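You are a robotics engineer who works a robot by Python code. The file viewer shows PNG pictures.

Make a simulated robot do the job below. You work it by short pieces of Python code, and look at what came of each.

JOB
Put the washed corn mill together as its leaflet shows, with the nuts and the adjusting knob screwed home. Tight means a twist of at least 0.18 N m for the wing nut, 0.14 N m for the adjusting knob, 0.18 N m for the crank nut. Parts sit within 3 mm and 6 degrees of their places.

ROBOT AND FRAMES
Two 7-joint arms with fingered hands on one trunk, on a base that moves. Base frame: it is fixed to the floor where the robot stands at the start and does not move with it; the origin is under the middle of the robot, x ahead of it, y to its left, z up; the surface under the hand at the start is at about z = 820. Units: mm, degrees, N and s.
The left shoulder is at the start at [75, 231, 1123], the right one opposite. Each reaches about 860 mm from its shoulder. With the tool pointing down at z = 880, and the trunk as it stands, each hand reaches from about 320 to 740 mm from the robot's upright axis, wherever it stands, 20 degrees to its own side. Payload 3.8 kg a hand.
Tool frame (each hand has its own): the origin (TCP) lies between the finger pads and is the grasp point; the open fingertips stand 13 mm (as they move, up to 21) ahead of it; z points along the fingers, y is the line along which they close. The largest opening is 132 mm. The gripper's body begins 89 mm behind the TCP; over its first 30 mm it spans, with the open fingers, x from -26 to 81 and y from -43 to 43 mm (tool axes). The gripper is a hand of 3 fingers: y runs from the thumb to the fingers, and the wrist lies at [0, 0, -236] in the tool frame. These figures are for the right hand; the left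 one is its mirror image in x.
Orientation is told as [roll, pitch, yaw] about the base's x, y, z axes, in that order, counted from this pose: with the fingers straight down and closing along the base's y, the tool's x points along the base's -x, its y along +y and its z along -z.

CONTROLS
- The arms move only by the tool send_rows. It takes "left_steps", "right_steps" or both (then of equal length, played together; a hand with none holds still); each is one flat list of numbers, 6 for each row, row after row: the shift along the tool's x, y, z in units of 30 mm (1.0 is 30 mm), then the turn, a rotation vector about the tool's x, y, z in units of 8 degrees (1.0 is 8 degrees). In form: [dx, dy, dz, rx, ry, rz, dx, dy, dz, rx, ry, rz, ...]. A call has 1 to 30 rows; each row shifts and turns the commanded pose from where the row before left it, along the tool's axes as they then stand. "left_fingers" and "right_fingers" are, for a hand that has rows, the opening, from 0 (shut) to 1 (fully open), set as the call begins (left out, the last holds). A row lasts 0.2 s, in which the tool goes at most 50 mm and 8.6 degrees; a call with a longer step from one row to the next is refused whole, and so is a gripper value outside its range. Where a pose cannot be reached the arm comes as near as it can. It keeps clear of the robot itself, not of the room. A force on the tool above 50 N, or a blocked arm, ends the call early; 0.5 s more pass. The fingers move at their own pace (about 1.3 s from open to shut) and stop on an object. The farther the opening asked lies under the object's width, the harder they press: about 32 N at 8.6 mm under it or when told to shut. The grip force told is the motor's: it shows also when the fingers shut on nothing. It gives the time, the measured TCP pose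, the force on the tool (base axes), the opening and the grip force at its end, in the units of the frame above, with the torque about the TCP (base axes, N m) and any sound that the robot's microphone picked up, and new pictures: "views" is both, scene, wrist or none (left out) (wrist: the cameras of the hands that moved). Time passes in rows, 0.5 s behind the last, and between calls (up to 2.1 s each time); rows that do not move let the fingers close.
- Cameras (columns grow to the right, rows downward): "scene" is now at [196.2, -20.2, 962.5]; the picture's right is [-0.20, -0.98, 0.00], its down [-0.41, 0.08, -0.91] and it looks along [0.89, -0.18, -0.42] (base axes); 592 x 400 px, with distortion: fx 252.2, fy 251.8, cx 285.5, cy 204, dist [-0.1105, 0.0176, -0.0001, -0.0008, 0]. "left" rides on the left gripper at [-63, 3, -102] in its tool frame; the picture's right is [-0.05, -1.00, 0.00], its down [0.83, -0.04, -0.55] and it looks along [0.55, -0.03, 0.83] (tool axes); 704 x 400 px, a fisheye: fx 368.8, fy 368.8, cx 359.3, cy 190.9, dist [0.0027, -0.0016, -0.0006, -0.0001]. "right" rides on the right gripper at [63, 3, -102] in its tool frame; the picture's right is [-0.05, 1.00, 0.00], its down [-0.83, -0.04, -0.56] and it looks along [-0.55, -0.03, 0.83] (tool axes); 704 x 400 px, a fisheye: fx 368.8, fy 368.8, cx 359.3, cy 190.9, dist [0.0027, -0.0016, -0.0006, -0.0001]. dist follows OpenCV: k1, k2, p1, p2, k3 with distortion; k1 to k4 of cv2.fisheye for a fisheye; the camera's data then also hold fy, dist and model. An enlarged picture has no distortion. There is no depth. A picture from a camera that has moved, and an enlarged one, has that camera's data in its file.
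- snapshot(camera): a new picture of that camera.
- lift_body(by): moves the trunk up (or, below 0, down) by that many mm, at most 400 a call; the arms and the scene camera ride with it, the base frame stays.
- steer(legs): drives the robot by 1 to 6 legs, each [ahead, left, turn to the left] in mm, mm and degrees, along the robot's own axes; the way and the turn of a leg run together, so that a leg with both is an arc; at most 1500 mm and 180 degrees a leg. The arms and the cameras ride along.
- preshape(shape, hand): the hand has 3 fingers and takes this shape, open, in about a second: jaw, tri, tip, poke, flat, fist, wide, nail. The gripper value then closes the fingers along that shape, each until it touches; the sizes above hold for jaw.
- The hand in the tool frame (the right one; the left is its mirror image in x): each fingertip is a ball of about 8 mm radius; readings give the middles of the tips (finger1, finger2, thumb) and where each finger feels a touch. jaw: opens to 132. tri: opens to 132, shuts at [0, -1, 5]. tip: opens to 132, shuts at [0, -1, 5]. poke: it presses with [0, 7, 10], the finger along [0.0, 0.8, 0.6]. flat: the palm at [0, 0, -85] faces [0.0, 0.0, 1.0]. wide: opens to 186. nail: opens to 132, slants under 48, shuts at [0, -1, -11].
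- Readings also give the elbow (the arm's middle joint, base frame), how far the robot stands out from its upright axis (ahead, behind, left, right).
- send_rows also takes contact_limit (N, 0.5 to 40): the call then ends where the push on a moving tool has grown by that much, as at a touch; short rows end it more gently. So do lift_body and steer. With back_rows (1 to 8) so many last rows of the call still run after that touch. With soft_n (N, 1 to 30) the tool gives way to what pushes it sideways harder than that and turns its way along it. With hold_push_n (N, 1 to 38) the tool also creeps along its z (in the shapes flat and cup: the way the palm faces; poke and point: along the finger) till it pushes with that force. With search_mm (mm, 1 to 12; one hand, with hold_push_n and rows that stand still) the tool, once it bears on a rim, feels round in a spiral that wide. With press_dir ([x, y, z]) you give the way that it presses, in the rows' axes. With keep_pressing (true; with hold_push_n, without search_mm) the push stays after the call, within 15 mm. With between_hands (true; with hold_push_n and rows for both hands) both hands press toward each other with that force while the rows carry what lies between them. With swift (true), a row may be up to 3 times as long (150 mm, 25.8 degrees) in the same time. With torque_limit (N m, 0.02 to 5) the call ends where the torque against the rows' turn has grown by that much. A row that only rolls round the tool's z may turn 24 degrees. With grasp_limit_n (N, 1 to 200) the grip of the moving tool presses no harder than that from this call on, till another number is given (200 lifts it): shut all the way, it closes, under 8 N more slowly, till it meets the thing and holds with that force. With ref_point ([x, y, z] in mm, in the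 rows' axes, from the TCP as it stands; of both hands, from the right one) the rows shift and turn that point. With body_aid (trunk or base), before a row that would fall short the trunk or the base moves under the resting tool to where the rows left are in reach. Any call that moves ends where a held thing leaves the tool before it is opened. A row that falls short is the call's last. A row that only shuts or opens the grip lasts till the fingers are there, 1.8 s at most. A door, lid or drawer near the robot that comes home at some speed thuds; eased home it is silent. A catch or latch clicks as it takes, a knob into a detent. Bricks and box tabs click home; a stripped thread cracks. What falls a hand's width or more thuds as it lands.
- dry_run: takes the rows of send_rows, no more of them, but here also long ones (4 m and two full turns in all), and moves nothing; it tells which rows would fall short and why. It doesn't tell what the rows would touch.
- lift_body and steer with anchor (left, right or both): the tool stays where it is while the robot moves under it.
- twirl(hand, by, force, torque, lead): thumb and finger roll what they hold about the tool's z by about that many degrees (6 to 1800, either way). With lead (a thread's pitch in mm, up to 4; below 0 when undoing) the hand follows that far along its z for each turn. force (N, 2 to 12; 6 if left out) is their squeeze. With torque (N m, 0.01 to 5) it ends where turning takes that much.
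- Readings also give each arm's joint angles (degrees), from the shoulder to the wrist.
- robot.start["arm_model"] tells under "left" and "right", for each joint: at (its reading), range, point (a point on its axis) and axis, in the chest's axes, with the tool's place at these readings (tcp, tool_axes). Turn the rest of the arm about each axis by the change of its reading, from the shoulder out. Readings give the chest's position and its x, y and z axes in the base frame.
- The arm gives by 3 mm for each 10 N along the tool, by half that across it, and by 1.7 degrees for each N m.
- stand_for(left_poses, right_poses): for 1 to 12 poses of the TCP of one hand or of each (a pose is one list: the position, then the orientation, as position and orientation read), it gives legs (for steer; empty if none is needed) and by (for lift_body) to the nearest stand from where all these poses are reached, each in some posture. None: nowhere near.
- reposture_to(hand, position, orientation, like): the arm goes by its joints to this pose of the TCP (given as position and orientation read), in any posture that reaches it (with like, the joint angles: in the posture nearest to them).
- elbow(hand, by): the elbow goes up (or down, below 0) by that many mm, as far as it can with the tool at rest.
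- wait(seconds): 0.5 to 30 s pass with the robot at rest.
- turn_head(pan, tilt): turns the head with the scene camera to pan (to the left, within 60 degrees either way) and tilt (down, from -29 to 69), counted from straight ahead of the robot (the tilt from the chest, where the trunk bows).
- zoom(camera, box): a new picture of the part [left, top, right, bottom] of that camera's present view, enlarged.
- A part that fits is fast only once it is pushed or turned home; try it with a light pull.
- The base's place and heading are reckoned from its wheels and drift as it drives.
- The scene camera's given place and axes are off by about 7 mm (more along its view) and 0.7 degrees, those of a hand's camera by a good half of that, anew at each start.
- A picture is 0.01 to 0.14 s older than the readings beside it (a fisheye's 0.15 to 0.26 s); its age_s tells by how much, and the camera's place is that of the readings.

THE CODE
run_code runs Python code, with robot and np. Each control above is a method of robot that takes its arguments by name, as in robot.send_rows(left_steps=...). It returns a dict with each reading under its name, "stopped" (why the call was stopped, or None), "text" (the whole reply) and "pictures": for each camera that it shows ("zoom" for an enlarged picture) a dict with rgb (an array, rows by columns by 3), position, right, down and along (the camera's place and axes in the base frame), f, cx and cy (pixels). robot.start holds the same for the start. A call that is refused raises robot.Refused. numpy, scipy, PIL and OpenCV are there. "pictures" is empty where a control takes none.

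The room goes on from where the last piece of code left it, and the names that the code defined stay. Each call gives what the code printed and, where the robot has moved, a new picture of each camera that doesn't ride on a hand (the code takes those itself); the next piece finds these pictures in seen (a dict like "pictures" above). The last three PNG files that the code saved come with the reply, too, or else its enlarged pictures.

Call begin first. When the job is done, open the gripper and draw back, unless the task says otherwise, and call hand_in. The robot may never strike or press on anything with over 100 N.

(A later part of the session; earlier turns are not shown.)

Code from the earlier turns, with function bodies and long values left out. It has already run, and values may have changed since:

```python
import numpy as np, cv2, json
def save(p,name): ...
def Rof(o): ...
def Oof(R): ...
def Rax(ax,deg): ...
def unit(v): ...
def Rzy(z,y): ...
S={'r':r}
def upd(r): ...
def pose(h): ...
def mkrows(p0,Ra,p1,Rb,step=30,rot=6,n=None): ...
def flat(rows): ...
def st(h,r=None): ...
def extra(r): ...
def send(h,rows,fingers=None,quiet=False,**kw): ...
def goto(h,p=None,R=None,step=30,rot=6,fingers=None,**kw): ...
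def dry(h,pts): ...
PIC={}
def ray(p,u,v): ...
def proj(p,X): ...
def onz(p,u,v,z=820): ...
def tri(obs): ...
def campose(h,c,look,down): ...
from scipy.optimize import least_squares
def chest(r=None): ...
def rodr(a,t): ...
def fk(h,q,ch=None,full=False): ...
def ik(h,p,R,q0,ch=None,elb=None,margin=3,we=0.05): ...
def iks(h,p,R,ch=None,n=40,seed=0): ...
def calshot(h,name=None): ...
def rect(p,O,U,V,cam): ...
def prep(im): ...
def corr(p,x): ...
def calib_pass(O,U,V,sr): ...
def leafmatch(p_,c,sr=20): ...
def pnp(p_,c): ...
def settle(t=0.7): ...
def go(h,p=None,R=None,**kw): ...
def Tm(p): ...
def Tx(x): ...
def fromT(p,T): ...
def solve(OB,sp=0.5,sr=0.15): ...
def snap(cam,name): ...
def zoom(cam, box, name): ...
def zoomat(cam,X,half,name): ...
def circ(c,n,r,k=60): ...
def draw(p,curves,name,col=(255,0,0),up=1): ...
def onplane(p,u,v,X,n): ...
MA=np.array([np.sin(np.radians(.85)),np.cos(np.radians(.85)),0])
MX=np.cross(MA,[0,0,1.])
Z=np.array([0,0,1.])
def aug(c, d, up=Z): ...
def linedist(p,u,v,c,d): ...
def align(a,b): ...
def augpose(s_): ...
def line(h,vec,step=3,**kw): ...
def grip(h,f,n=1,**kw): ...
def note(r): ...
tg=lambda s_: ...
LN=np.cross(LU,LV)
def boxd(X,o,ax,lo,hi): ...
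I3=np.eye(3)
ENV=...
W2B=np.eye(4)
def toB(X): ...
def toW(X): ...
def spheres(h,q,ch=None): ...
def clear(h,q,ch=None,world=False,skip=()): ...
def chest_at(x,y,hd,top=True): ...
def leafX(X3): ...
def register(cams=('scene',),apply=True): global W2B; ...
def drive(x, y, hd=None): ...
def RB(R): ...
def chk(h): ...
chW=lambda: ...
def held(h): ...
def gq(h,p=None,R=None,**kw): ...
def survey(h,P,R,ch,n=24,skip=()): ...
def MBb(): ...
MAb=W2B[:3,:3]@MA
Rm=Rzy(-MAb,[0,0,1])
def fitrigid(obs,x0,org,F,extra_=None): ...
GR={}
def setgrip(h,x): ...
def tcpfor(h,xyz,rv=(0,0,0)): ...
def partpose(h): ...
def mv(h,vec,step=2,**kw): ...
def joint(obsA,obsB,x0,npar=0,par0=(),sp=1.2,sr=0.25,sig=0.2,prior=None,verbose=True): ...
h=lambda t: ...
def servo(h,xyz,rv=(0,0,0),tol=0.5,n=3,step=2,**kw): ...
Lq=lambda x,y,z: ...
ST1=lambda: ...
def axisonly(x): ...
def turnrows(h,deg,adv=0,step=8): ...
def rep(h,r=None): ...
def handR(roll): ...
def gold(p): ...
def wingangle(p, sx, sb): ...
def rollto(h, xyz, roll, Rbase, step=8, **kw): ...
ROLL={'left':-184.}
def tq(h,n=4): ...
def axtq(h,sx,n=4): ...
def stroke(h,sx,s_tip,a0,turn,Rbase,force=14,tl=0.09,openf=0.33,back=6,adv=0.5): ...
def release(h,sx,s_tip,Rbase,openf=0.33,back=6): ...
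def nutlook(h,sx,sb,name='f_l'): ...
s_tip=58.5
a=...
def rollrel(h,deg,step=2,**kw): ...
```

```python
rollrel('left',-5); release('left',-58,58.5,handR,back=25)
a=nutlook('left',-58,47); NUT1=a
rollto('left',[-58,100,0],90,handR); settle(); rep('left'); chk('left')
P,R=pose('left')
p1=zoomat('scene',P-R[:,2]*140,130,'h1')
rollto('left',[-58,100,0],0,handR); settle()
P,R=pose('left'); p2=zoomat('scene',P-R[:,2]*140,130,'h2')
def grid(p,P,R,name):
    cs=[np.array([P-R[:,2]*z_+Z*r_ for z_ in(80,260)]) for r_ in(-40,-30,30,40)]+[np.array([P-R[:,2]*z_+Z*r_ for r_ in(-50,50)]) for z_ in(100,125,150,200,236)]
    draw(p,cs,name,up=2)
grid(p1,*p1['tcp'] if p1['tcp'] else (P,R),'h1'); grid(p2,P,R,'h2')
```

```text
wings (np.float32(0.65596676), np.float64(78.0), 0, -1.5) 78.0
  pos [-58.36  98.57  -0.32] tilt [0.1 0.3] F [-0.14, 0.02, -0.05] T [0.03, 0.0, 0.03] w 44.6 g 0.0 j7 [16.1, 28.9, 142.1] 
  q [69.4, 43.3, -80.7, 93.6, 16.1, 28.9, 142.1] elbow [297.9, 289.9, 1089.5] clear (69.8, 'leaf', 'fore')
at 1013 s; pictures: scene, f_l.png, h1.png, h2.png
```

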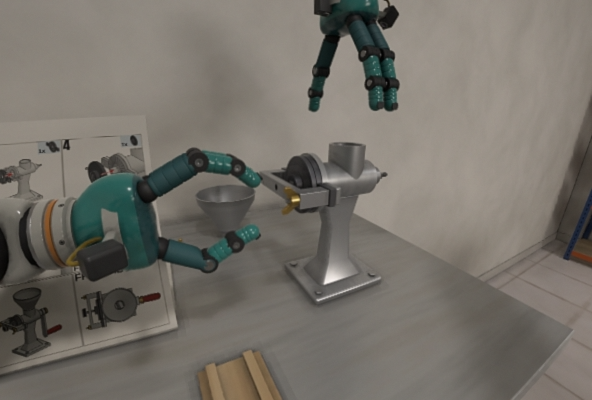

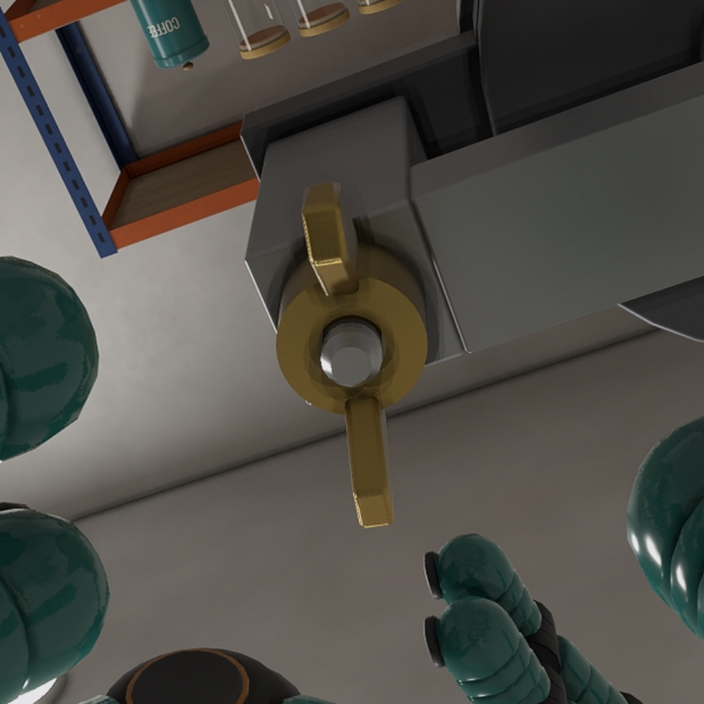

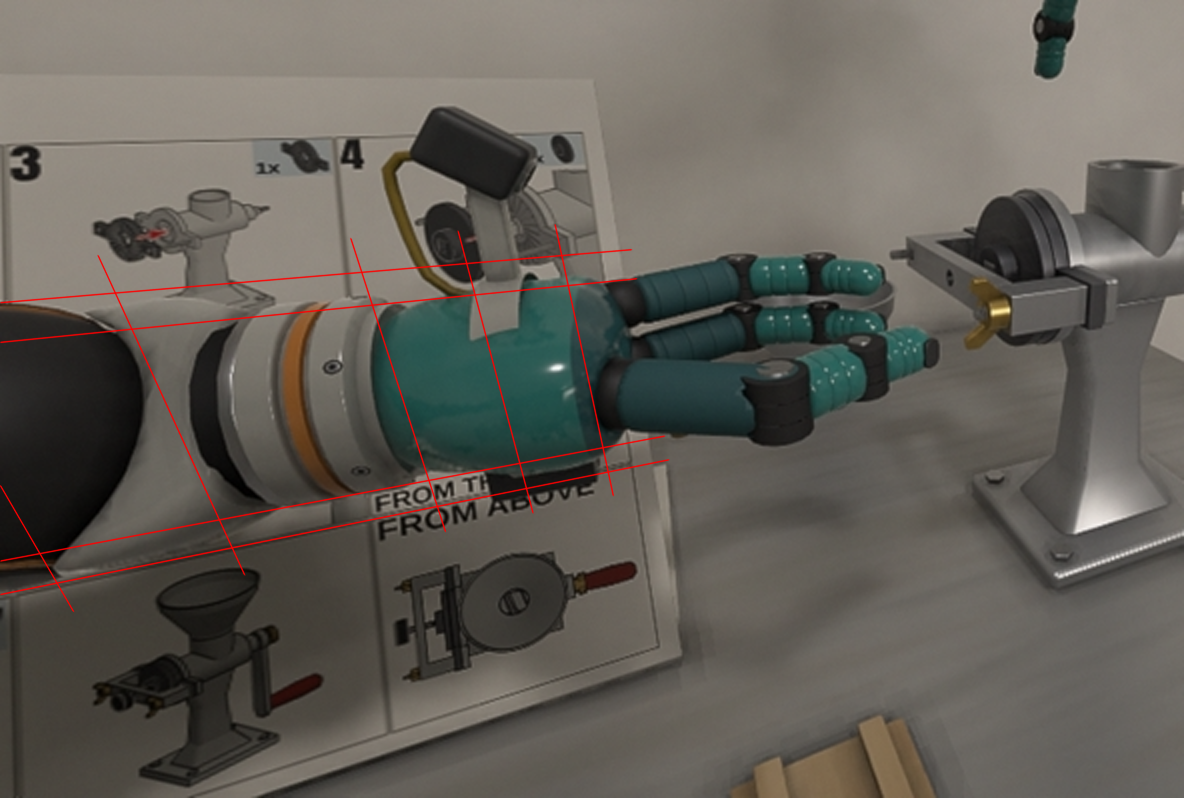

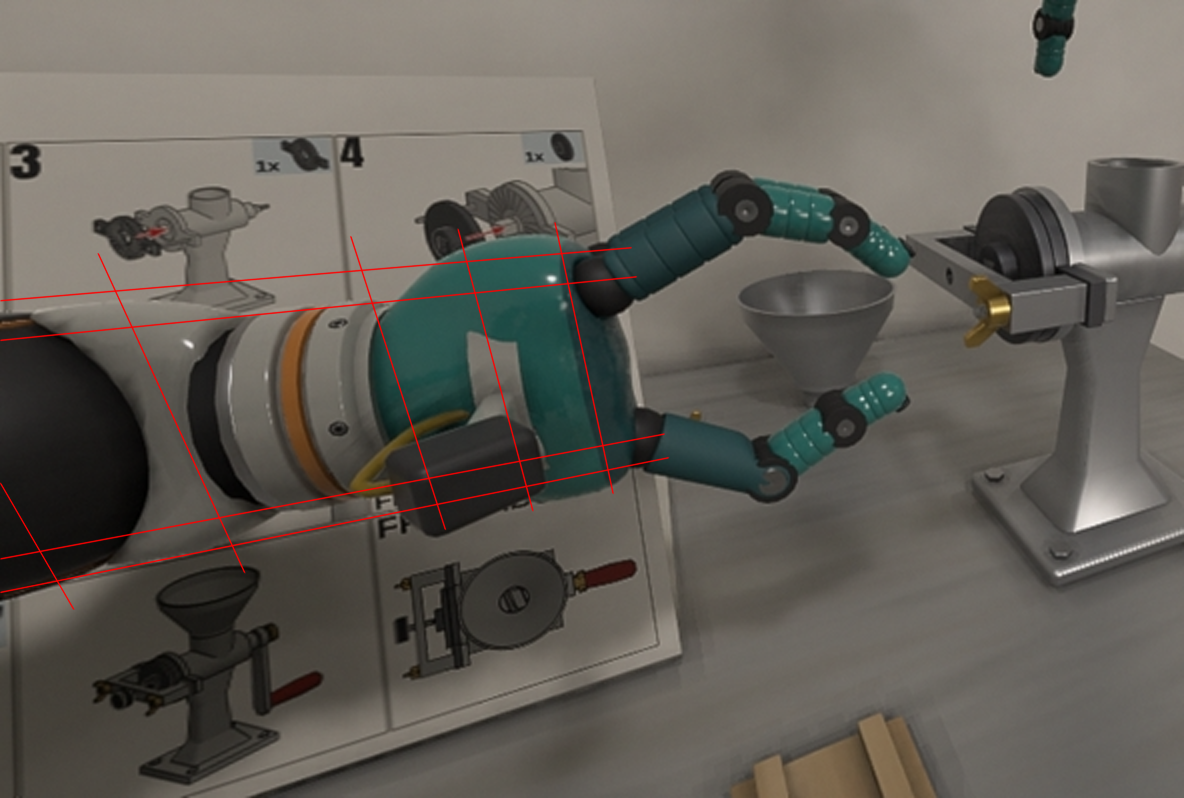

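```python
ENV['bridge']=(np.zeros(3),I3,[405,-296,970],[563,-228,1010])
for stand in[(88,-130,30),(88,-60,30),(88,-200,40),(88,-30,20)]:
    ch=chest_at(*stand); print(stand)
    for nm,P,o in[('nut',[709,-108,820],[0,0,0]),('nut90',[709,-108,820],[0,0,90]),('hop',[710,-230,900],[0,0,0])]:
        L=survey('right',P,Rof(o),ch,n=16,skip=('table','hopper')); print('  ',nm,L[:1])
```

```text
(88, -130, 30)
   nut [((34.4, 'leaf', 'fore'), 60, 36, [92, 51, -111, 69, 111, -57, -32], [551.0, -312.0, 1207.0])]
   nut90 [((32.2, 'leaf', 'fore'), 55, 21, [99, 48, -125, 68, 124, -51, -126], [548.0, -288.0, 1232.0])]
   hop [((55.0, 'bridge', 'cam'), 146, 15, [110, 70, -132, 85, 121, -53, -42], [525.0, -397.0, 1302.0])]
(88, -60, 30)
   nut [((31.1, 'leaf', 'fore'), 53, 20, [99, 58, -127, 77, 120, -48, -38], [547.0, -274.0, 1246.0])]
   nut90 [((30.8, 'leaf', 'fore'), 52, 18, [100, 58, -129, 77, 122, -47, -129], [547.0, -270.0, 1249.0])]
   hop [((55.0, 'bridge', 'cam'), 140, 17, [108, 80, -130, 88, 116, -55, -47], [508.0, -382.0, 1296.0])]
(88, -200, 40)
   nut [((37.7, 'leaf', 'fore'), 67, 27, [95, 55, -120, 71, 117, -52, -26], [577.0, -315.0, 1228.0])]
   nut90 [((36.5, 'leaf', 'fore'), 65, 20, [98, 53, -126, 71, 123, -49, -119], [574.0, -304.0, 1238.0])]
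   hop [((55.0, 'bridge', 'cam'), 155, 13, [111, 76, -133, 91, 117, -53, -32], [559.0, -424.0, 1306.0])]
(88, -30, 20)
   nut [((26.9, 'leaf', 'fore'), 43, 31, [94, 49, -115, 66, 116, -56, -44], [514.0, -273.0, 1213.0])]
   nut90 [((25.1, 'leaf', 'fore'), 40, 22, [98, 47, -124, 65, 125, -52, -137], [514.0, -258.0, 1227.0])]
   hop [((55.0, 'bridge', 'cam'), 133, 17, [107, 66, -130, 77, 125, -56, -56], [484.0, -351.0, 1290.0])]
at 1013 s; pictures: none, as the robot has not moved
```

```python
GR.pop('left')
pts=[([400,-40,1010],Rm),([370,80,1050],Rax([1,0,0],-45)@Rof([0,0,180])),([340,200,1080],Rof([0,0,140]))]
r=dry('left',pts)
if 'every row' in r['text']:
    for p_,R_ in pts: gq('left',p_,R_,step=18,rot=6)
pts=[([340,-410,1150],Rof([0,0,30])),([340,-410,1150],Rof([0,0,-30]))]
r=dry('right',pts)
if 'every row' in r['text']:
    for p_,R_ in pts: gq('right',p_,R_,step=18,rot=6)
    drive(0,-150,32); drive(60,-150); drive(85,-150)
    upd(robot.turn_head(pan=0,tilt=25)); settle(); register(); st('right'); chk('right'); st('left')
```

```text
every row is in reach
left fingertips at the last pose, as now bent (base frame): [[311.0, 185.0, 1075.0], [329.0, 169.0, 1075.0], [359.0, 224.0, 1076.0]]
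every row is in reach
right fingertips at the last pose, as now bent (base frame): [[366.0, -340.0, 1145.0], [387.0, -352.0, 1145.0], [302.0, -475.0, 1146.0]]
at [-0.1, -152.0, 31.9] None
at [58.5, -147.3, 31.6] None
at [87.3, -152.4, 31.4] None
register [ 3.75 -7.25  0.11 -0.43] n 132 med 0.06
right p [547.7, -244.5, 1148.5] o [0.0, -0.2, 2.1] F [-0.9, -0.2, -0.5] T [0.03, 0.02, 0.0] w 132.0 g 0.1 | stop: None
  q [98.9, 93.8, -62.2, 116.3, 116.5, -103.3, -10.9] elbow [475.6, -523.0, 1304.0] clear (175.7, 'mill', 'upper')
left p [224.7, 269.1, 1081.3] o [0.3, -0.3, 172.1] F [0.4, -0.1, -0.3] T [-0.04, 0.01, 0.03] w 44.6 g 0.0 | stop: None
at 1038 s; pictures: scene
```

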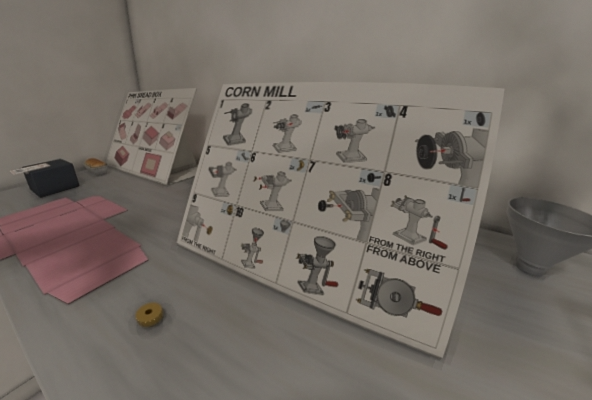

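```python
W2=toB([709,-108,820])
pts=[([620,-230,1150],Rof([0,0,-45])),(W2+[10,-20,320],Rof([0,0,-90])),(W2+[5,-10,200],Rof([0,0,-90])),(W2+[0,0,120],Rof([0,0,-90]))]
r=dry('right',pts+[(W2,Rof([0,0,-90]))])
if 'every row' in r['text']:
    for p_,R_ in pts:
        r=gq('right',p_,R_,step=12,rot=5,contact_limit=8); chk('right')
        if r['stopped'] or clear('right',S['r']['right_joint angles'],skip=('table',))[0]<20: break
snap('right','b0'); zoomat('right',W2+[0,0,8],40,'w1')
```

```text
every row is in reach
right fingertips at the last pose, as now bent (base frame): [[784.0, -105.0, 816.0], [784.0, -129.0, 816.0], [635.0, -117.0, 817.0]]
  q [99.1, 86.5, -66.0, 99.8, 110.3, -105.0, 25.9] elbow [498.5, -491.5, 1299.3] clear (169.5, 'mill', 'upper')
  q [103.7, 62.8, -73.0, 64.0, 101.0, -104.8, 57.0] elbow [541.3, -361.5, 1292.9] clear (90.1, 'wall', 'fore')
  q [93.7, 63.4, -77.3, 73.4, 99.5, -90.7, 61.6] elbow [548.4, -375.2, 1250.6] clear (80.3, 'leaf', 'wrist')
  q [86.4, 60.2, -78.0, 74.5, 95.5, -83.1, 63.8] elbow [553.6, -366.4, 1207.7] clear (47.8, 'leaf', 'wrist')
at 1060 s; pictures: scene, b0.png, w1.png
```

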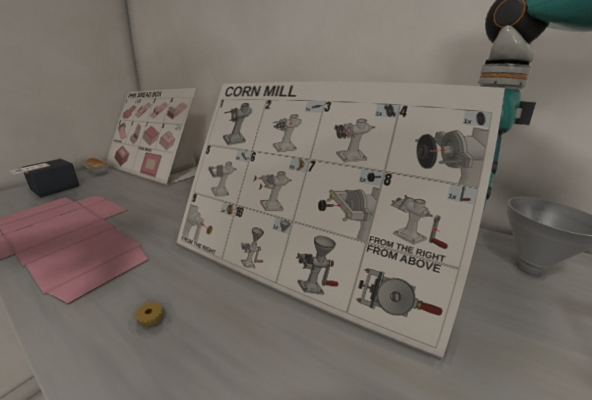

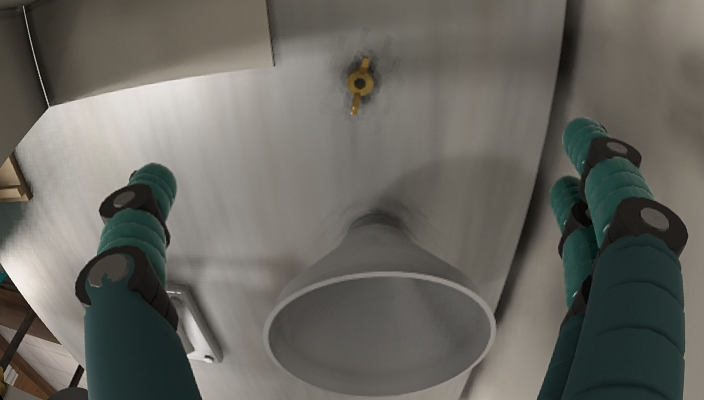

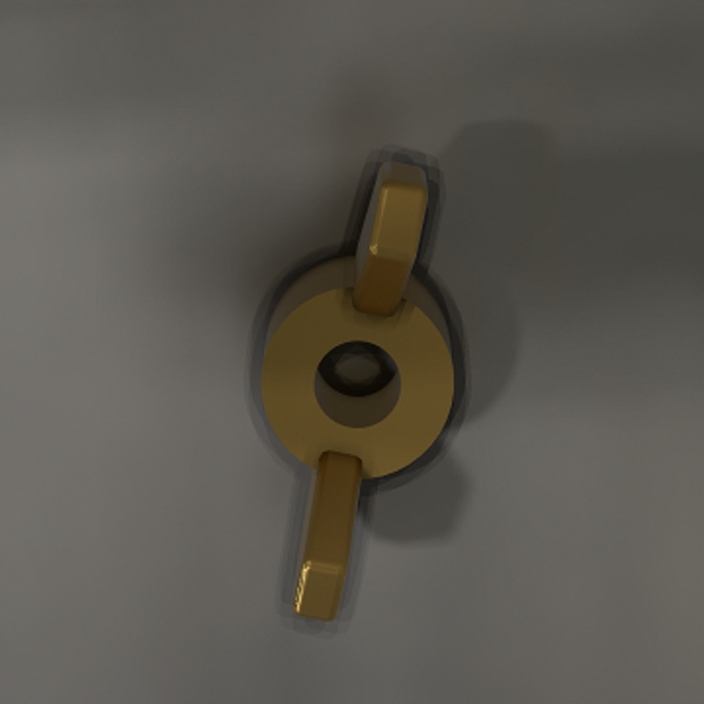

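```python
w1=PIC['w1']; c=onz(w1,358,384,828); a=onz(w1,399,218,835.5); b=onz(w1,319,592,835.5); wa=np.degrees(np.arctan2(*(b-a)[[1,0]])); print(c,a,b,wa)
print('hopper rim',[onz(PIC['b0'],u,v,912) for u,v in[(380,272),(264,335),(495,330),(380,395)]])
upd(robot.preshape(shape='nail',hand='right')); grip('right',0.21); settle()
Rg=Rof([0,0,wa])@Rax([1,0,0],-0.3)
gq('right',np.r_[c[:2],890],Rg,step=8,contact_limit=5); chk('right')
r=upd(robot.elbow(hand='right',by=30)); settle()
gq('right',np.r_[c[:2],848],Rg,step=6,contact_limit=5); chk('right'); st('right')
zoomat('right',c,80,'w3')
```

```text
[ 711.57 -118.02  828.  ] [ 715.2  -103.81  835.5 ] [ 707.86 -131.96  835.5 ] -104.60528564094994
hopper rim [array([ 717.92, -181.67,  912.  ]), array([ 649.48, -234.89,  912.  ]), array([ 786.64, -238.94,  912.  ]), array([ 717.16, -318.19,  912.  ])]
  q [82.6, 58.7, -80.3, 74.0, 93.5, -77.1, 78.7] elbow [555.2, -366.9, 1187.8] clear (47.3, 'leaf', 'wrist')
  q [87.2, 55.8, -96.4, 70.8, 101.7, -66.2, 76.8] elbow [557.1, -348.2, 1194.6] clear (40.0, 'leaf', 'fore')
right p [712.5, -117.4, 846.0] o [0.1, 0.0, -104.8] F [0.4, -0.2, -0.1] T [0.01, 0.0, 0.04] w 27.3 g 0.0 | stop: None
at 1071 s; pictures: scene, w3.png
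```

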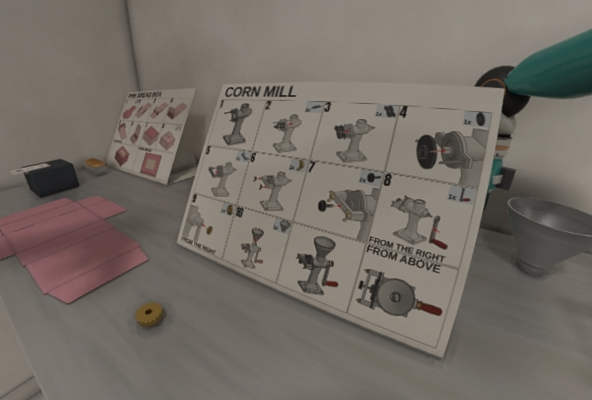

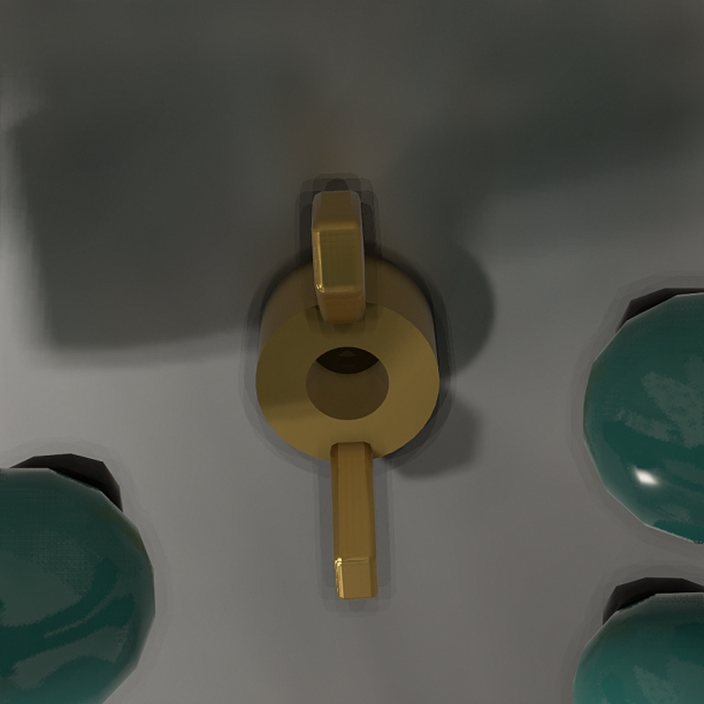

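```python
es=PIC['e_s']; b0=PIC['b0']; b0w=fromT(b0,np.linalg.inv(W2B)@Tm(b0))
def circfit(obs,x0):
    def f(x):
        out=[]
        for p,u,v in obs:
            o,d=ray(p,u,v); X=circ(x[:3],Z,x[3],720); out.append(np.linalg.norm(np.cross(X-o,d),axis=1).min())
        return out
    s=least_squares(f,x0,diff_step=1e-4); print(s.x,s.fun); return s.x
HOP=circfit([(es,335,171),(es,401,172),(es,368,163),(es,368,181),(b0w,380,271),(b0w,263,335),(b0w,496,330),(b0w,380,396)],[712,-232,915,62])
```

```text
[ 716.33 -230.27  919.03   65.75] [0.27 0.39 1.19 0.44 0.44 0.76 0.51 0.21]
at 1071 s; pictures: none, as the robot has not moved
```

```python
ENV['hopper']=(np.zeros(3),I3,[652,-295,820],[781,-165,920])
w3=PIC['w3']; c=onz(w3,347,383,828); a=onz(w3,338,259,835.5); b=onz(w3,355,578,835.5); wa=np.degrees(np.arctan2(*(b-a)[[1,0]])); print(c,wa)
Rg=Rof([0,0,wa])@Rax([1,0,0],-0.3)
gq('right',np.r_[c[:2],835],Rg,step=3,contact_limit=4); st('right')
gq('right',np.r_[c[:2],825],Rg,step=2,contact_limit=4); st('right')
r=upd(robot.send_rows(right_steps=[0.]*6*10,hold_push_n=3)); st('right'); print(r.get('right_touch')); chk('right')
zoomat('right',c,80,'w3')
if r.get('right_touch'):
    r=grip('right',0.0,n=8,grasp_limit_n=6,hold_push_n=3); r=settle(1.5); st('right'); 
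    mv('right',[0,0,24],step=6); held('right')
    zoom('right',[270,90,450,270],'w4')
```

```text
[ 710.67 -119.78  828.  ] -104.81654540414608
right p [710.4, -120.0, 835.7] o [0.5, -0.3, -104.8] F [-0.2, -0.6, -0.3] T [-0.06, 0.0, 0.0] w 27.3 g 0.0 | stop: None
right p [709.0, -119.9, 825.6] o [0.2, 0.1, -104.9] F [0.6, -0.4, 0.4] T [0.01, 0.0, -0.03] w 27.3 g 0.2 | stop: None
right p [709.1, -120.0, 817.7] o [0.1, 0.1, -104.9] F [0.4, -0.6, 3.8] T [0.02, 0.03, 0.01] w 27.7 g 0.0 | stop: None
[None, [-11.9, 17.9, -3.3], [0.2, -21.9, -2.7]]
  q [84.1, 54.1, -96.2, 68.9, 100.5, -63.8, 76.3] elbow [556.7, -344.3, 1182.2] clear (23.1, 'hopper', 'wrist')
   >> right_touch: [[9.7, 5.9, -8.6], [-10.1, 3.6, -9.8], [2.7, -6.6, -12.0]]
right p [709.3, -119.9, 817.4] o [0.3, 0.2, -104.9] F [0.1, -1.4, 3.2] T [0.02, -0.05, -0.01] w 5.9 g 6.0 | stop: None
   right done F [0.7, -0.1, -0.7] -> [0.06, 0.0, -0.47] T [0.03, -0.05, -0.02] w 5.3 g 4.1 part [709.0, -121.3, 839.5]
   held [709.0, -121.3, 839.5] [0.06, 0.0, -0.47] 5.3 4.1 [[9.1, 5.0, -10.8], [-8.5, 2.1, -11.0], [2.3, -6.5, -12.6]]
at 1083 s; pictures: scene, w3.png, w4.png
```

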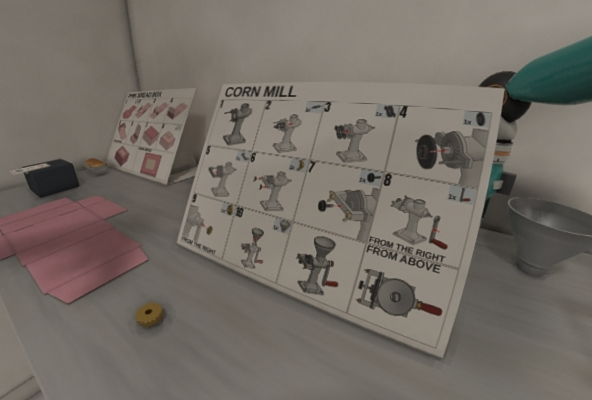

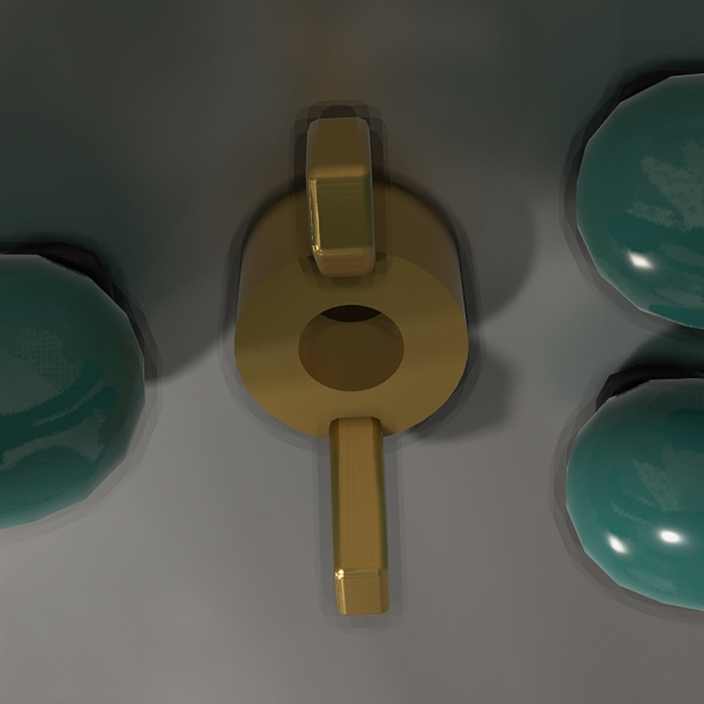

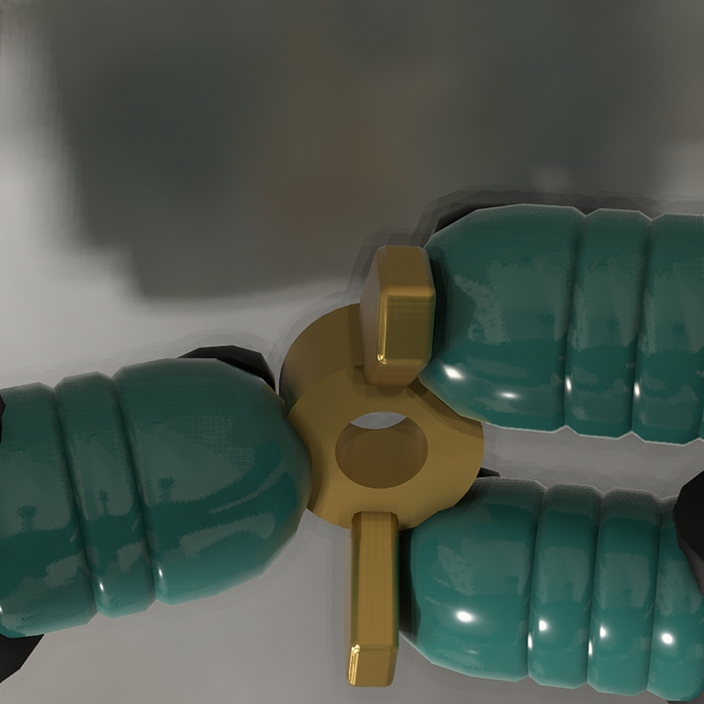

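```python
grip('right',0.0,grasp_limit_n=8)
P,R=pose('right')
pts=[(P+[0,5,60],R),(W2+[10,-15,220],R),(W2+[10,-30,320],Rof([0,0,-90])),([620,-230,1150],Rof([0,0,-45])),([548,-245,1150],Rof([0,0,0]))]
r=dry('right',pts)
if 'every row' in r['text']:
    for p_,R_ in pts:
        r=gq('right',p_,R_,step=12,rot=5); held('right')
    drive(0,-150); drive(0,-150,0); drive(0,-84); held('right')
    upd(robot.turn_head(pan=15,tilt=25)); settle(); register(); st('left')
```

```text
>> right_touch: [[9.0, 4.7, -10.0], [-9.3, 2.0, -11.5], [2.6, -6.7, -12.2]]
every row is in reach
right fingertips at the last pose, as now bent (base frame): [[537.0, -234.0, 1161.0], [561.0, -236.0, 1161.0], [550.0, -257.0, 1162.0]]
   held [709.4, -115.4, 899.0] [0.29, -0.29, -0.52] 4.3 5.1 [[9.3, 4.6, -9.4], [-8.4, 2.2, -10.8], [2.0, -5.9, -10.8]]
   held [721.0, -130.0, 1038.6] [-0.25, 0.08, -0.36] 4.1 7.4 [[8.6, 5.1, -8.9], [-9.7, 2.4, -10.9], [2.3, -7.0, -11.8]]
   held [722.0, -148.5, 1141.7] [-0.18, 0.28, -0.38] 4.2 6.9 [[9.0, 4.2, -9.1], [-8.9, 1.6, -11.1], [2.0, -6.7, -11.5]]
   held [619.6, -228.9, 1149.5] [0.0, -0.21, 0.11] 4.6 5.8 [[9.1, 5.0, -10.3], [-9.2, 1.4, -11.0], [2.5, -7.1, -11.7]]
   held [548.0, -246.5, 1149.5] [-0.23, 0.15, -0.23] 4.3 6.7 [[9.4, 5.2, -9.3], [-9.5, 1.5, -10.3], [2.2, -6.4, -11.2]]
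   >> right_touch: [[8.6, 5.2, -9.4], [-9.0, 1.8, -10.8], [2.4, -7.0, -12.4]]
at [-0.2, -155.8, 31.8] None
   >> right_touch: [[10.2, 5.0, -11.8], [-10.0, 1.6, -11.6], [2.6, -7.2, -11.7]]
at [0.1, -142.7, 0.3] None
   >> right_touch: [[10.0, 5.1, -10.7], [-10.0, 2.3, -10.3], [1.6, -6.8, -12.3]]
at [-2.4, -82.1, 0.2] None
   held [344.0, -405.4, 1149.0] [0.13, -0.64, -0.17] 4.5 5.5 [[9.2, 5.7, -9.5], [-8.8, 2.2, -11.0], [2.3, -7.2, -11.8]]
register [ 1.2  -1.43 -0.02  0.05] n 131 med 0.06
left p [337.7, 203.8, 1080.9] o [0.3, -0.3, 140.4] F [0.1, -0.4, 1.0] T [-0.01, 0.04, 0.02] w 44.6 g 0.1 | stop: None
at 1107 s; pictures: scene
```

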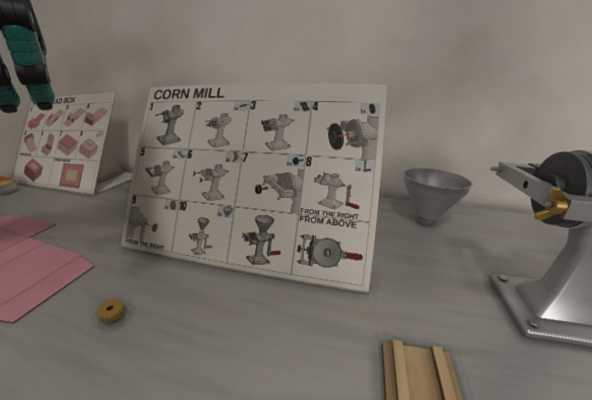

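```python
MAb=W2B[:3,:3]@MA; MXb=W2B[:3,:3]@MX; Fm=np.column_stack([MXb,MAb,Z]); Rm=Rzy(-MAb,[0,0,1])
Rg=Rof([0,0,-30])
pts=[([320,-250,1050],Rof([0,0,-30])),([340,-100,920],Rg),([350,-20,860],Rg),([350,-20,826],Rg)]
r=dry('right',pts)
if 'every row' in r['text']:
    for p_,R_ in pts:
        r=gq('right',p_,R_,step=12 if p_[2]>850 else 4,rot=5); held('right')
    chk('right')
    r=upd(robot.send_rows(right_steps=[0.]*6*10,hold_push_n=2.5)); st('right'); print(r.get('right_touch'))
    grip('right',0.2); settle()
    zoom('right',[270,90,450,270],'w4')
    mv('right',[0,0,40],step=5); zoomat('right',[350,-20,828],60,'w1')
```

```text
every row is in reach
right fingertips at the last pose, as now bent (base frame): [[344.0, -5.0, 837.0], [364.0, -19.0, 837.0], [343.0, -31.0, 838.0]]
   held [318.7, -249.2, 1050.5] [0.14, -0.11, -0.14] 4.5 5.8 [[9.5, 4.9, -9.5], [-9.0, 2.7, -11.4], [1.7, -6.2, -12.0]]
   held [340.5, -101.5, 919.4] [0.13, 0.25, -0.02] 3.8 5.7 [[9.5, 5.1, -10.3], [-10.6, 2.1, -11.5], [2.4, -5.6, -10.4]]
   held [350.4, -20.2, 858.9] [0.09, -0.14, -0.05] 4.1 5.6 [[10.1, 4.6, -9.5], [-9.7, 1.9, -10.3], [1.7, -6.6, -10.8]]
   held [350.1, -19.4, 826.9] [-0.01, 0.25, -0.11] 4.1 5.2 [[9.8, 5.1, -10.5], [-10.0, 2.2, -10.7], [1.5, -5.7, -10.6]]
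  q [93.9, 19.3, -93.7, 94.6, 85.0, -69.7, 35.3] elbow [346.6, -295.8, 1169.0] clear (95.5, 'bridge', 'fore')
right p [349.1, -19.0, 817.2] o [-0.2, -0.1, -30.0] F [-0.7, -0.3, 0.9] T [-0.03, 0.0, -0.01] w 4.4 g 5.7 | stop: None
[[8.5, 5.2, -10.4], [-9.6, 1.6, -10.5], [2.3, -7.2, -10.5]]
   >> right_touch: [-, [-10.1, 16.5, -2.9], -]
   right done F [0.3, -0.2, -0.3] -> [0.03, -0.04, 0.1] T [0.01, -0.01, -0.02] w 27.5 g 0.0 part [349.6, -18.4, 856.6]
at 1129 s; pictures: scene, w4.png, w1.png
```

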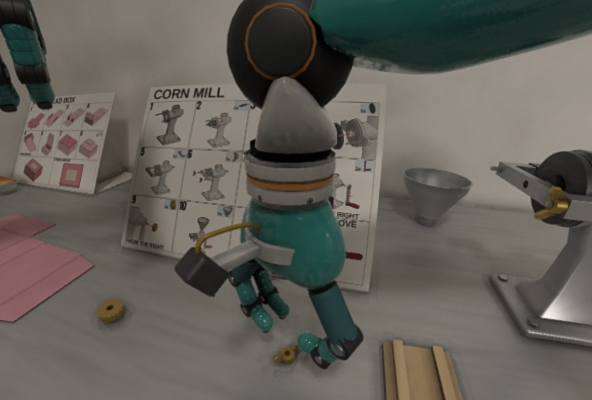

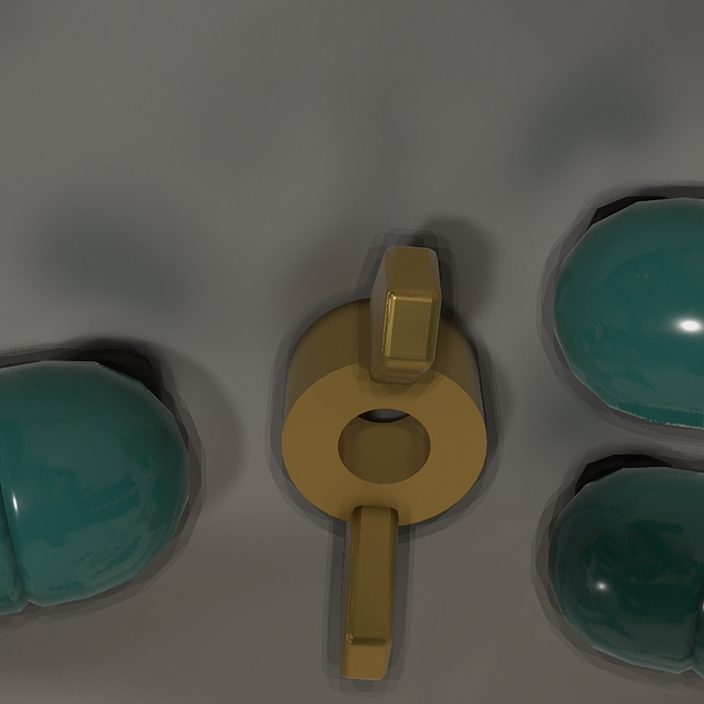

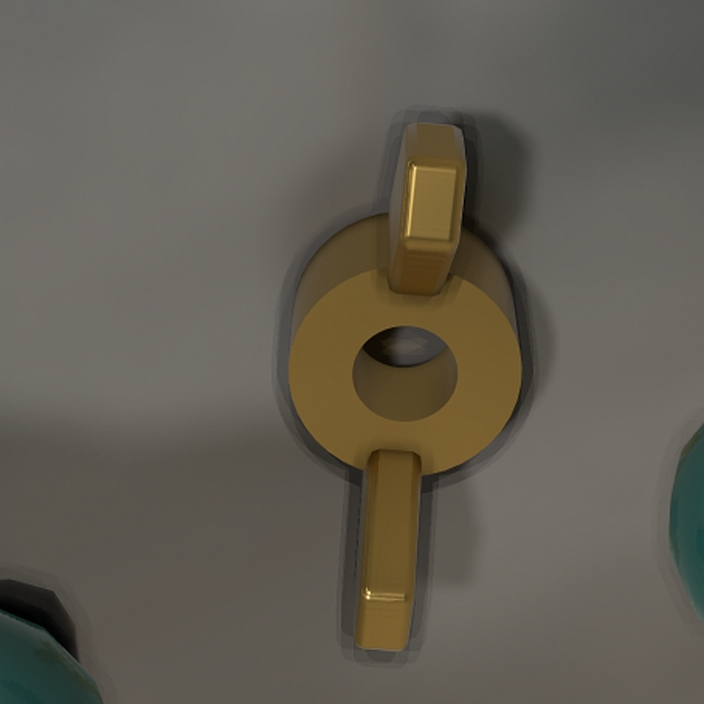

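```python
w1=PIC['w1']; c=onz(w1,405,374,828); a=onz(w1,432,203,835.5); b=onz(w1,383,622,835.5); wa=np.degrees(np.arctan2(*(b-a)[[1,0]])); print(c,wa)
pts=[([340,-100,960],Rof([0,0,-10])),([320,-260,1060],Rof([0,0,30])),([380,-360,1110],Rof([0,0,80])),(toB([500,-350,1100]),Rof([0,0,90]))]
r=dry('right',pts)
if 'every row' in r['text']:
    for p_,R_ in pts: gq('right',p_,R_,step=15,rot=5)
upd(robot.preshape(shape='jaw',hand='right'))
TILT=8
Rg=Rof([0,0,wa+180])@Rax([1,0,0],-TILT); print(Rg)
upd(robot.preshape(shape='nail',hand='left')); grip('left',0.21)
tipc=np.array([0,-1,-11.])
pts=[([350,60,950],Rof([0,0,wa+180])),(np.r_[c[:2],858]-Rg@tipc,Rg)]
r=dry('left',pts)
if 'every row' in r['text']:
    for p_,R_ in pts: gq('left',p_,R_,step=12,rot=5)
chk('left'); upd(robot.turn_head(pan=20,tilt=55)); settle()
zoomat('left',c,80,'w3'); zoomat('scene',c+[0,0,15],40,'w_s')
```

```text
[352.54 -17.58 828.  ] -37.92157153047875
every row is in reach
right fingertips at the last pose, as now bent (base frame): [[481.0, -365.0, 1112.0], [481.0, -341.0, 1112.0], [525.0, -353.0, 1113.0]]
[[ 0.79 -0.61 -0.09]
 [-0.61 -0.78 -0.11]
 [ 0.    0.14 -0.99]]
every row is in reach
left fingertips at the last pose, as now bent (base frame): [[330.0, -29.0, 861.0], [349.0, -44.0, 861.0], [368.0, 0.0, 856.0]]
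  q [80.1, 46.0, -82.1, 112.6, -96.5, 72.8, 135.0] elbow [310.3, 293.0, 1150.1] clear (129.3, 'leaf', 'wrist')
at 1156 s; pictures: scene, w3.png, w_s.png
```

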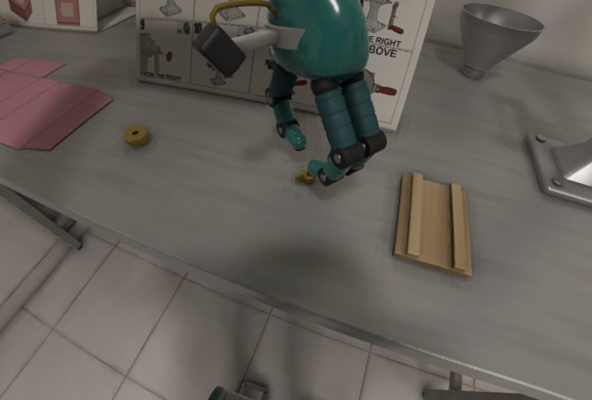

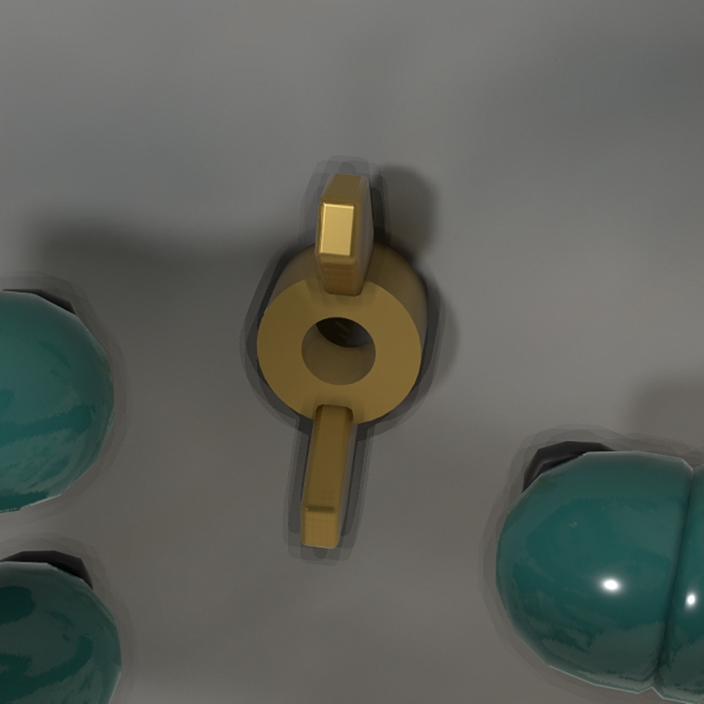

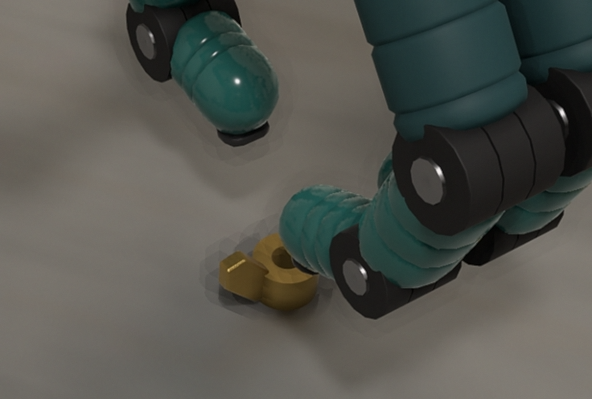

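```python
w3=PIC['w3']; c=onz(w3,338.5,351,828); a=onz(w3,337,229,835.5); b=onz(w3,320,528,835.5); wa=np.degrees(np.arctan2(*(b-a)[[1,0]])); print(c,wa)
Rg=Rof([0,0,wa+180])@Rax([1,0,0],-TILT)
gq('left',np.r_[c[:2],846]-Rg@tipc,Rg,step=3,contact_limit=4); st('left')
gq('left',np.r_[c[:2],836]-Rg@tipc,Rg,step=2,contact_limit=4); st('left')
r=upd(robot.send_rows(left_steps=[0.]*6*10,hold_push_n=3)); st('left'); print(r.get('left_touch'))
zoom('left',[270,70,450,250],'w3')
if r.get('left_touch'):
    r=grip('left',0.0,n=10,grasp_limit_n=6,hold_push_n=3); r=settle(1.5); st('left'); print(r['left_fingertips'])
    mv('left',[0,0,20],step=5); held('left')
    zoom('left',[270,70,450,250],'w4'); zoomat('scene',pose('left')[0]+[0,0,10],35,'w_s')
```

```text
[350.87 -17.72 828.  ] -37.70625428721909
left p [349.7, -17.5, 834.5] o [7.8, -0.1, 142.3] F [-0.6, -0.5, -0.4] T [-0.01, -0.02, 0.01] w 29.5 g 0.0 | stop: None
left p [350.1, -19.7, 825.8] o [8.1, 0.0, 142.3] F [0.1, 0.1, -0.3] T [0.01, -0.01, 0.01] w 29.5 g 0.1 | stop: None
left p [350.0, -19.7, 819.9] o [8.0, 0.0, 142.3] F [0.1, -0.5, 3.0] T [0.04, -0.02, 0.0] w 29.9 g 0.0 | stop: None
[None, None, [0.1, -24.3, -3.9]]
   >> left_touch: [[-9.2, 4.2, -10.9], [9.2, 1.8, -11.5], [-1.3, -9.0, -8.0]]
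left p [348.0, -21.3, 818.3] o [8.1, 0.0, 142.3] F [-0.3, 0.2, 2.2] T [0.04, -0.03, -0.02] w 5.1 g 6.2 | stop: None
[[-11.9, 9.1, -11.5], [11.9, 8.0, -10.9], [-0.1, -13.3, -13.3]]
   left done F [-0.6, 0.5, 0.1] -> [0.17, 0.12, 0.08] T [-0.02, -0.01, 0.01] w 5.2 g 4.4 part [348.6, -18.8, 837.9]
   held [348.6, -18.8, 837.9] [0.17, 0.12, 0.08] 5.2 4.4 [[-9.2, 4.1, -9.8], [9.5, 1.9, -11.0], [-0.8, -8.7, -11.3]]
at 1169 s; pictures: scene, w3.png, w4.png, w_s.png
```

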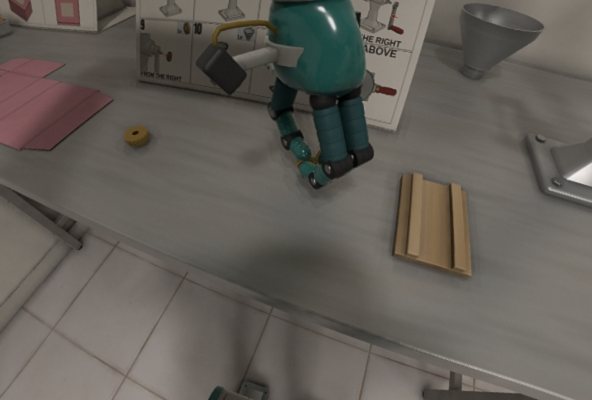

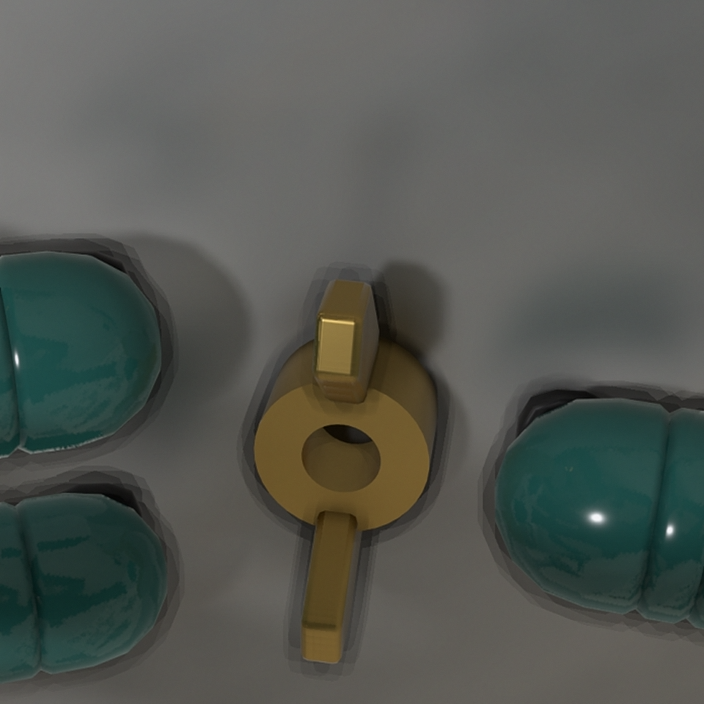

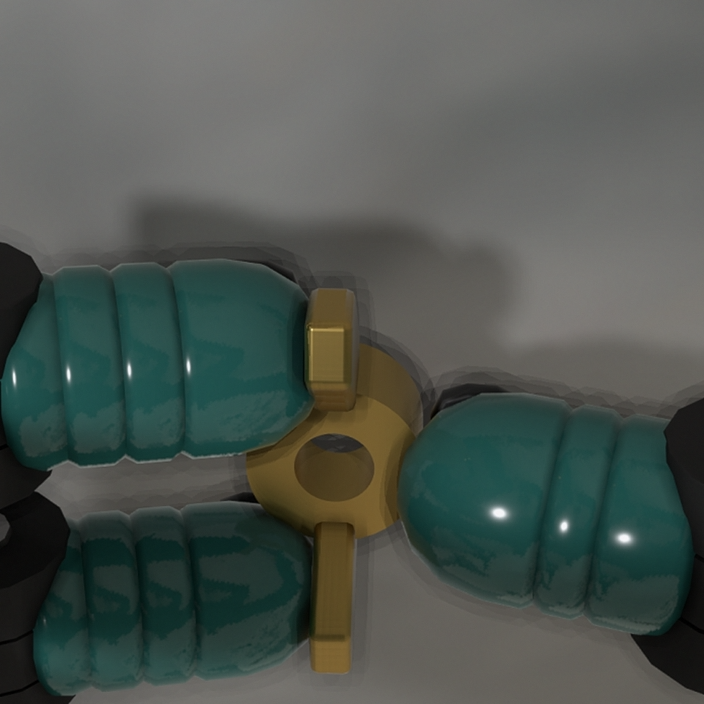

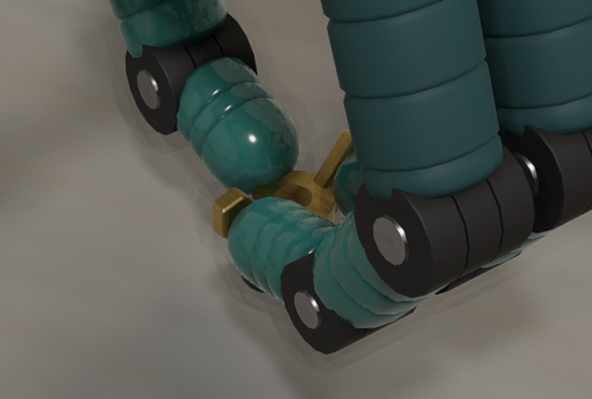

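```python
grip('left',0.0,grasp_limit_n=8)
LNb=W2B[:3,:3]@LN
def tiltR(tau): return lambda roll: Rax(np.cross(MAb,LNb),tau)@handR(roll)
def handR(roll): return Rax(MAb,roll)@Rm
def handclear(h):
    # hand outline against the leaflet, from the measured profile
    P,R=pose(h); prof=[(-95,43,28),(-115,43,28),(-128,40,28),(-138,36,28),(-148,31,30),(-170,31,31),(-190,31,31),(-215,34,34),(-236,37,37),(-255,34,34)]
    t=np.linspace(0,2*np.pi,24); X=np.vstack([np.column_stack([b*np.cos(t),a*np.sin(t),np.full(24,z_)]) for z_,a,b in prof]); sg=1 if h=='right' else -1
    X=np.vstack([X,[[-sg*42,y_,z_] for y_ in(-10,10) for z_ in(-100,-138)],[[sg*x_,y_,z_] for x_ in(55,88) for y_ in(-14,16) for z_ in(-100,-140)]])
    d=boxd(toW(P+X@R.T),*ENV['leaf']); return round(float(d.min()),1),X[d.argmin()].round().tolist()
GR['left']=(np.array([0,0,-4.5]),Rm.T@Fm)
def tp(xyz,R): return MBb()+Fm@np.array(xyz,float)-R@GR['left'][0],R
pts=[([380,-30,920],Rof([0,0,175])),([395,-60,970],Rax([1,0,0],-45)@Rof([0,0,180])),tp([-50,150,5],handR(0)),tp([-30,110,5],tiltR(12)(60)),tp([0,90,0],tiltR(12)(120)),tp([50,74,0],tiltR(13)(120)),tp([58,52,0],tiltR(9)(120))]
r=dry('left',pts)
if 'every row' in r['text']:
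    for p_,R_ in pts[:6]:
        r=gq('left',p_,R_,step=10 if p_[0]<500 else 5,rot=4,**({'contact_limit':4} if p_[0]>500 else {})); held('left'); print(handclear('left'))
        if r['stopped'] or S['r']['left_gripper_width']<2: break
ROLL['left']=120.; chk('left')
ST2=lambda: MBb()+MXb*58
upd(robot.turn_head(pan=-15,tilt=20)); settle()
zoomat('right',ST2()+MAb*68,55,'f_r'); zoomat('scene',ST2()+MAb*68,25,'f_s'); zoom('left',[270,70,450,250],'f_l')
```

```text
>> left_touch: [[-8.7, 4.0, -9.3], [10.2, 2.4, -11.1], [-0.3, -7.6, -11.8]]
every row is in reach
left fingertips at the last pose, as now bent (base frame): [[558.0, -239.0, 997.0], [545.0, -239.0, 977.0], [532.0, -242.0, 999.0]]
   held [379.7, -31.1, 921.2] [0.08, -0.02, -0.56] 5.0 5.5 [[-9.1, 3.7, -9.7], [10.2, 1.7, -10.4], [-1.5, -6.6, -10.0]]
(137.0, [42.0, -10.0, -100.0])
   held [395.8, -59.1, 969.0] [-0.1, 0.1, -0.25] 3.3 5.5 [[-9.0, 3.8, -8.3], [10.2, 1.9, -9.9], [-0.9, -6.7, -8.8]]
(128.1, [42.0, -10.0, -100.0])
   held [437.3, -151.7, 995.3] [-0.23, 0.04, -0.16] 3.2 5.4 [[-9.0, 3.6, -9.2], [10.3, 1.5, -10.4], [-0.7, -7.0, -8.9]]
(68.0, [42.0, -10.0, -138.0])
   held [457.8, -191.9, 995.4] [0.27, -0.18, -0.07] 4.2 5.7 [[-9.4, 2.8, -8.9], [8.8, 1.2, -10.3], [-1.8, -7.6, -9.1]]
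(73.0, [42.0, 10.0, -100.0])
   held [489.5, -212.8, 989.8] [0.18, -0.23, -0.17] 2.6 7.8 [[-9.0, 3.9, -4.7], [7.5, 2.1, -3.2], [-0.9, -6.9, -5.1]]
(41.8, [-2.0, 43.0, -95.0])
   held [535.2, -228.7, 989.6] [0.04, -0.03, -0.51] 2.6 8.0 [[-10.2, 2.6, -4.6], [7.2, 2.5, -4.1], [-0.4, -7.6, -4.2]]
(10.6, [-2.0, 43.0, -115.0])
  q [85.1, 33.6, -94.5, 76.6, 43.2, 25.7, 160.0] elbow [336.1, 220.6, 1140.6] clear (12.8, 'leaf', 'wrist')
at 1194 s; pictures: scene, f_r.png, f_s.png, f_l.png
```

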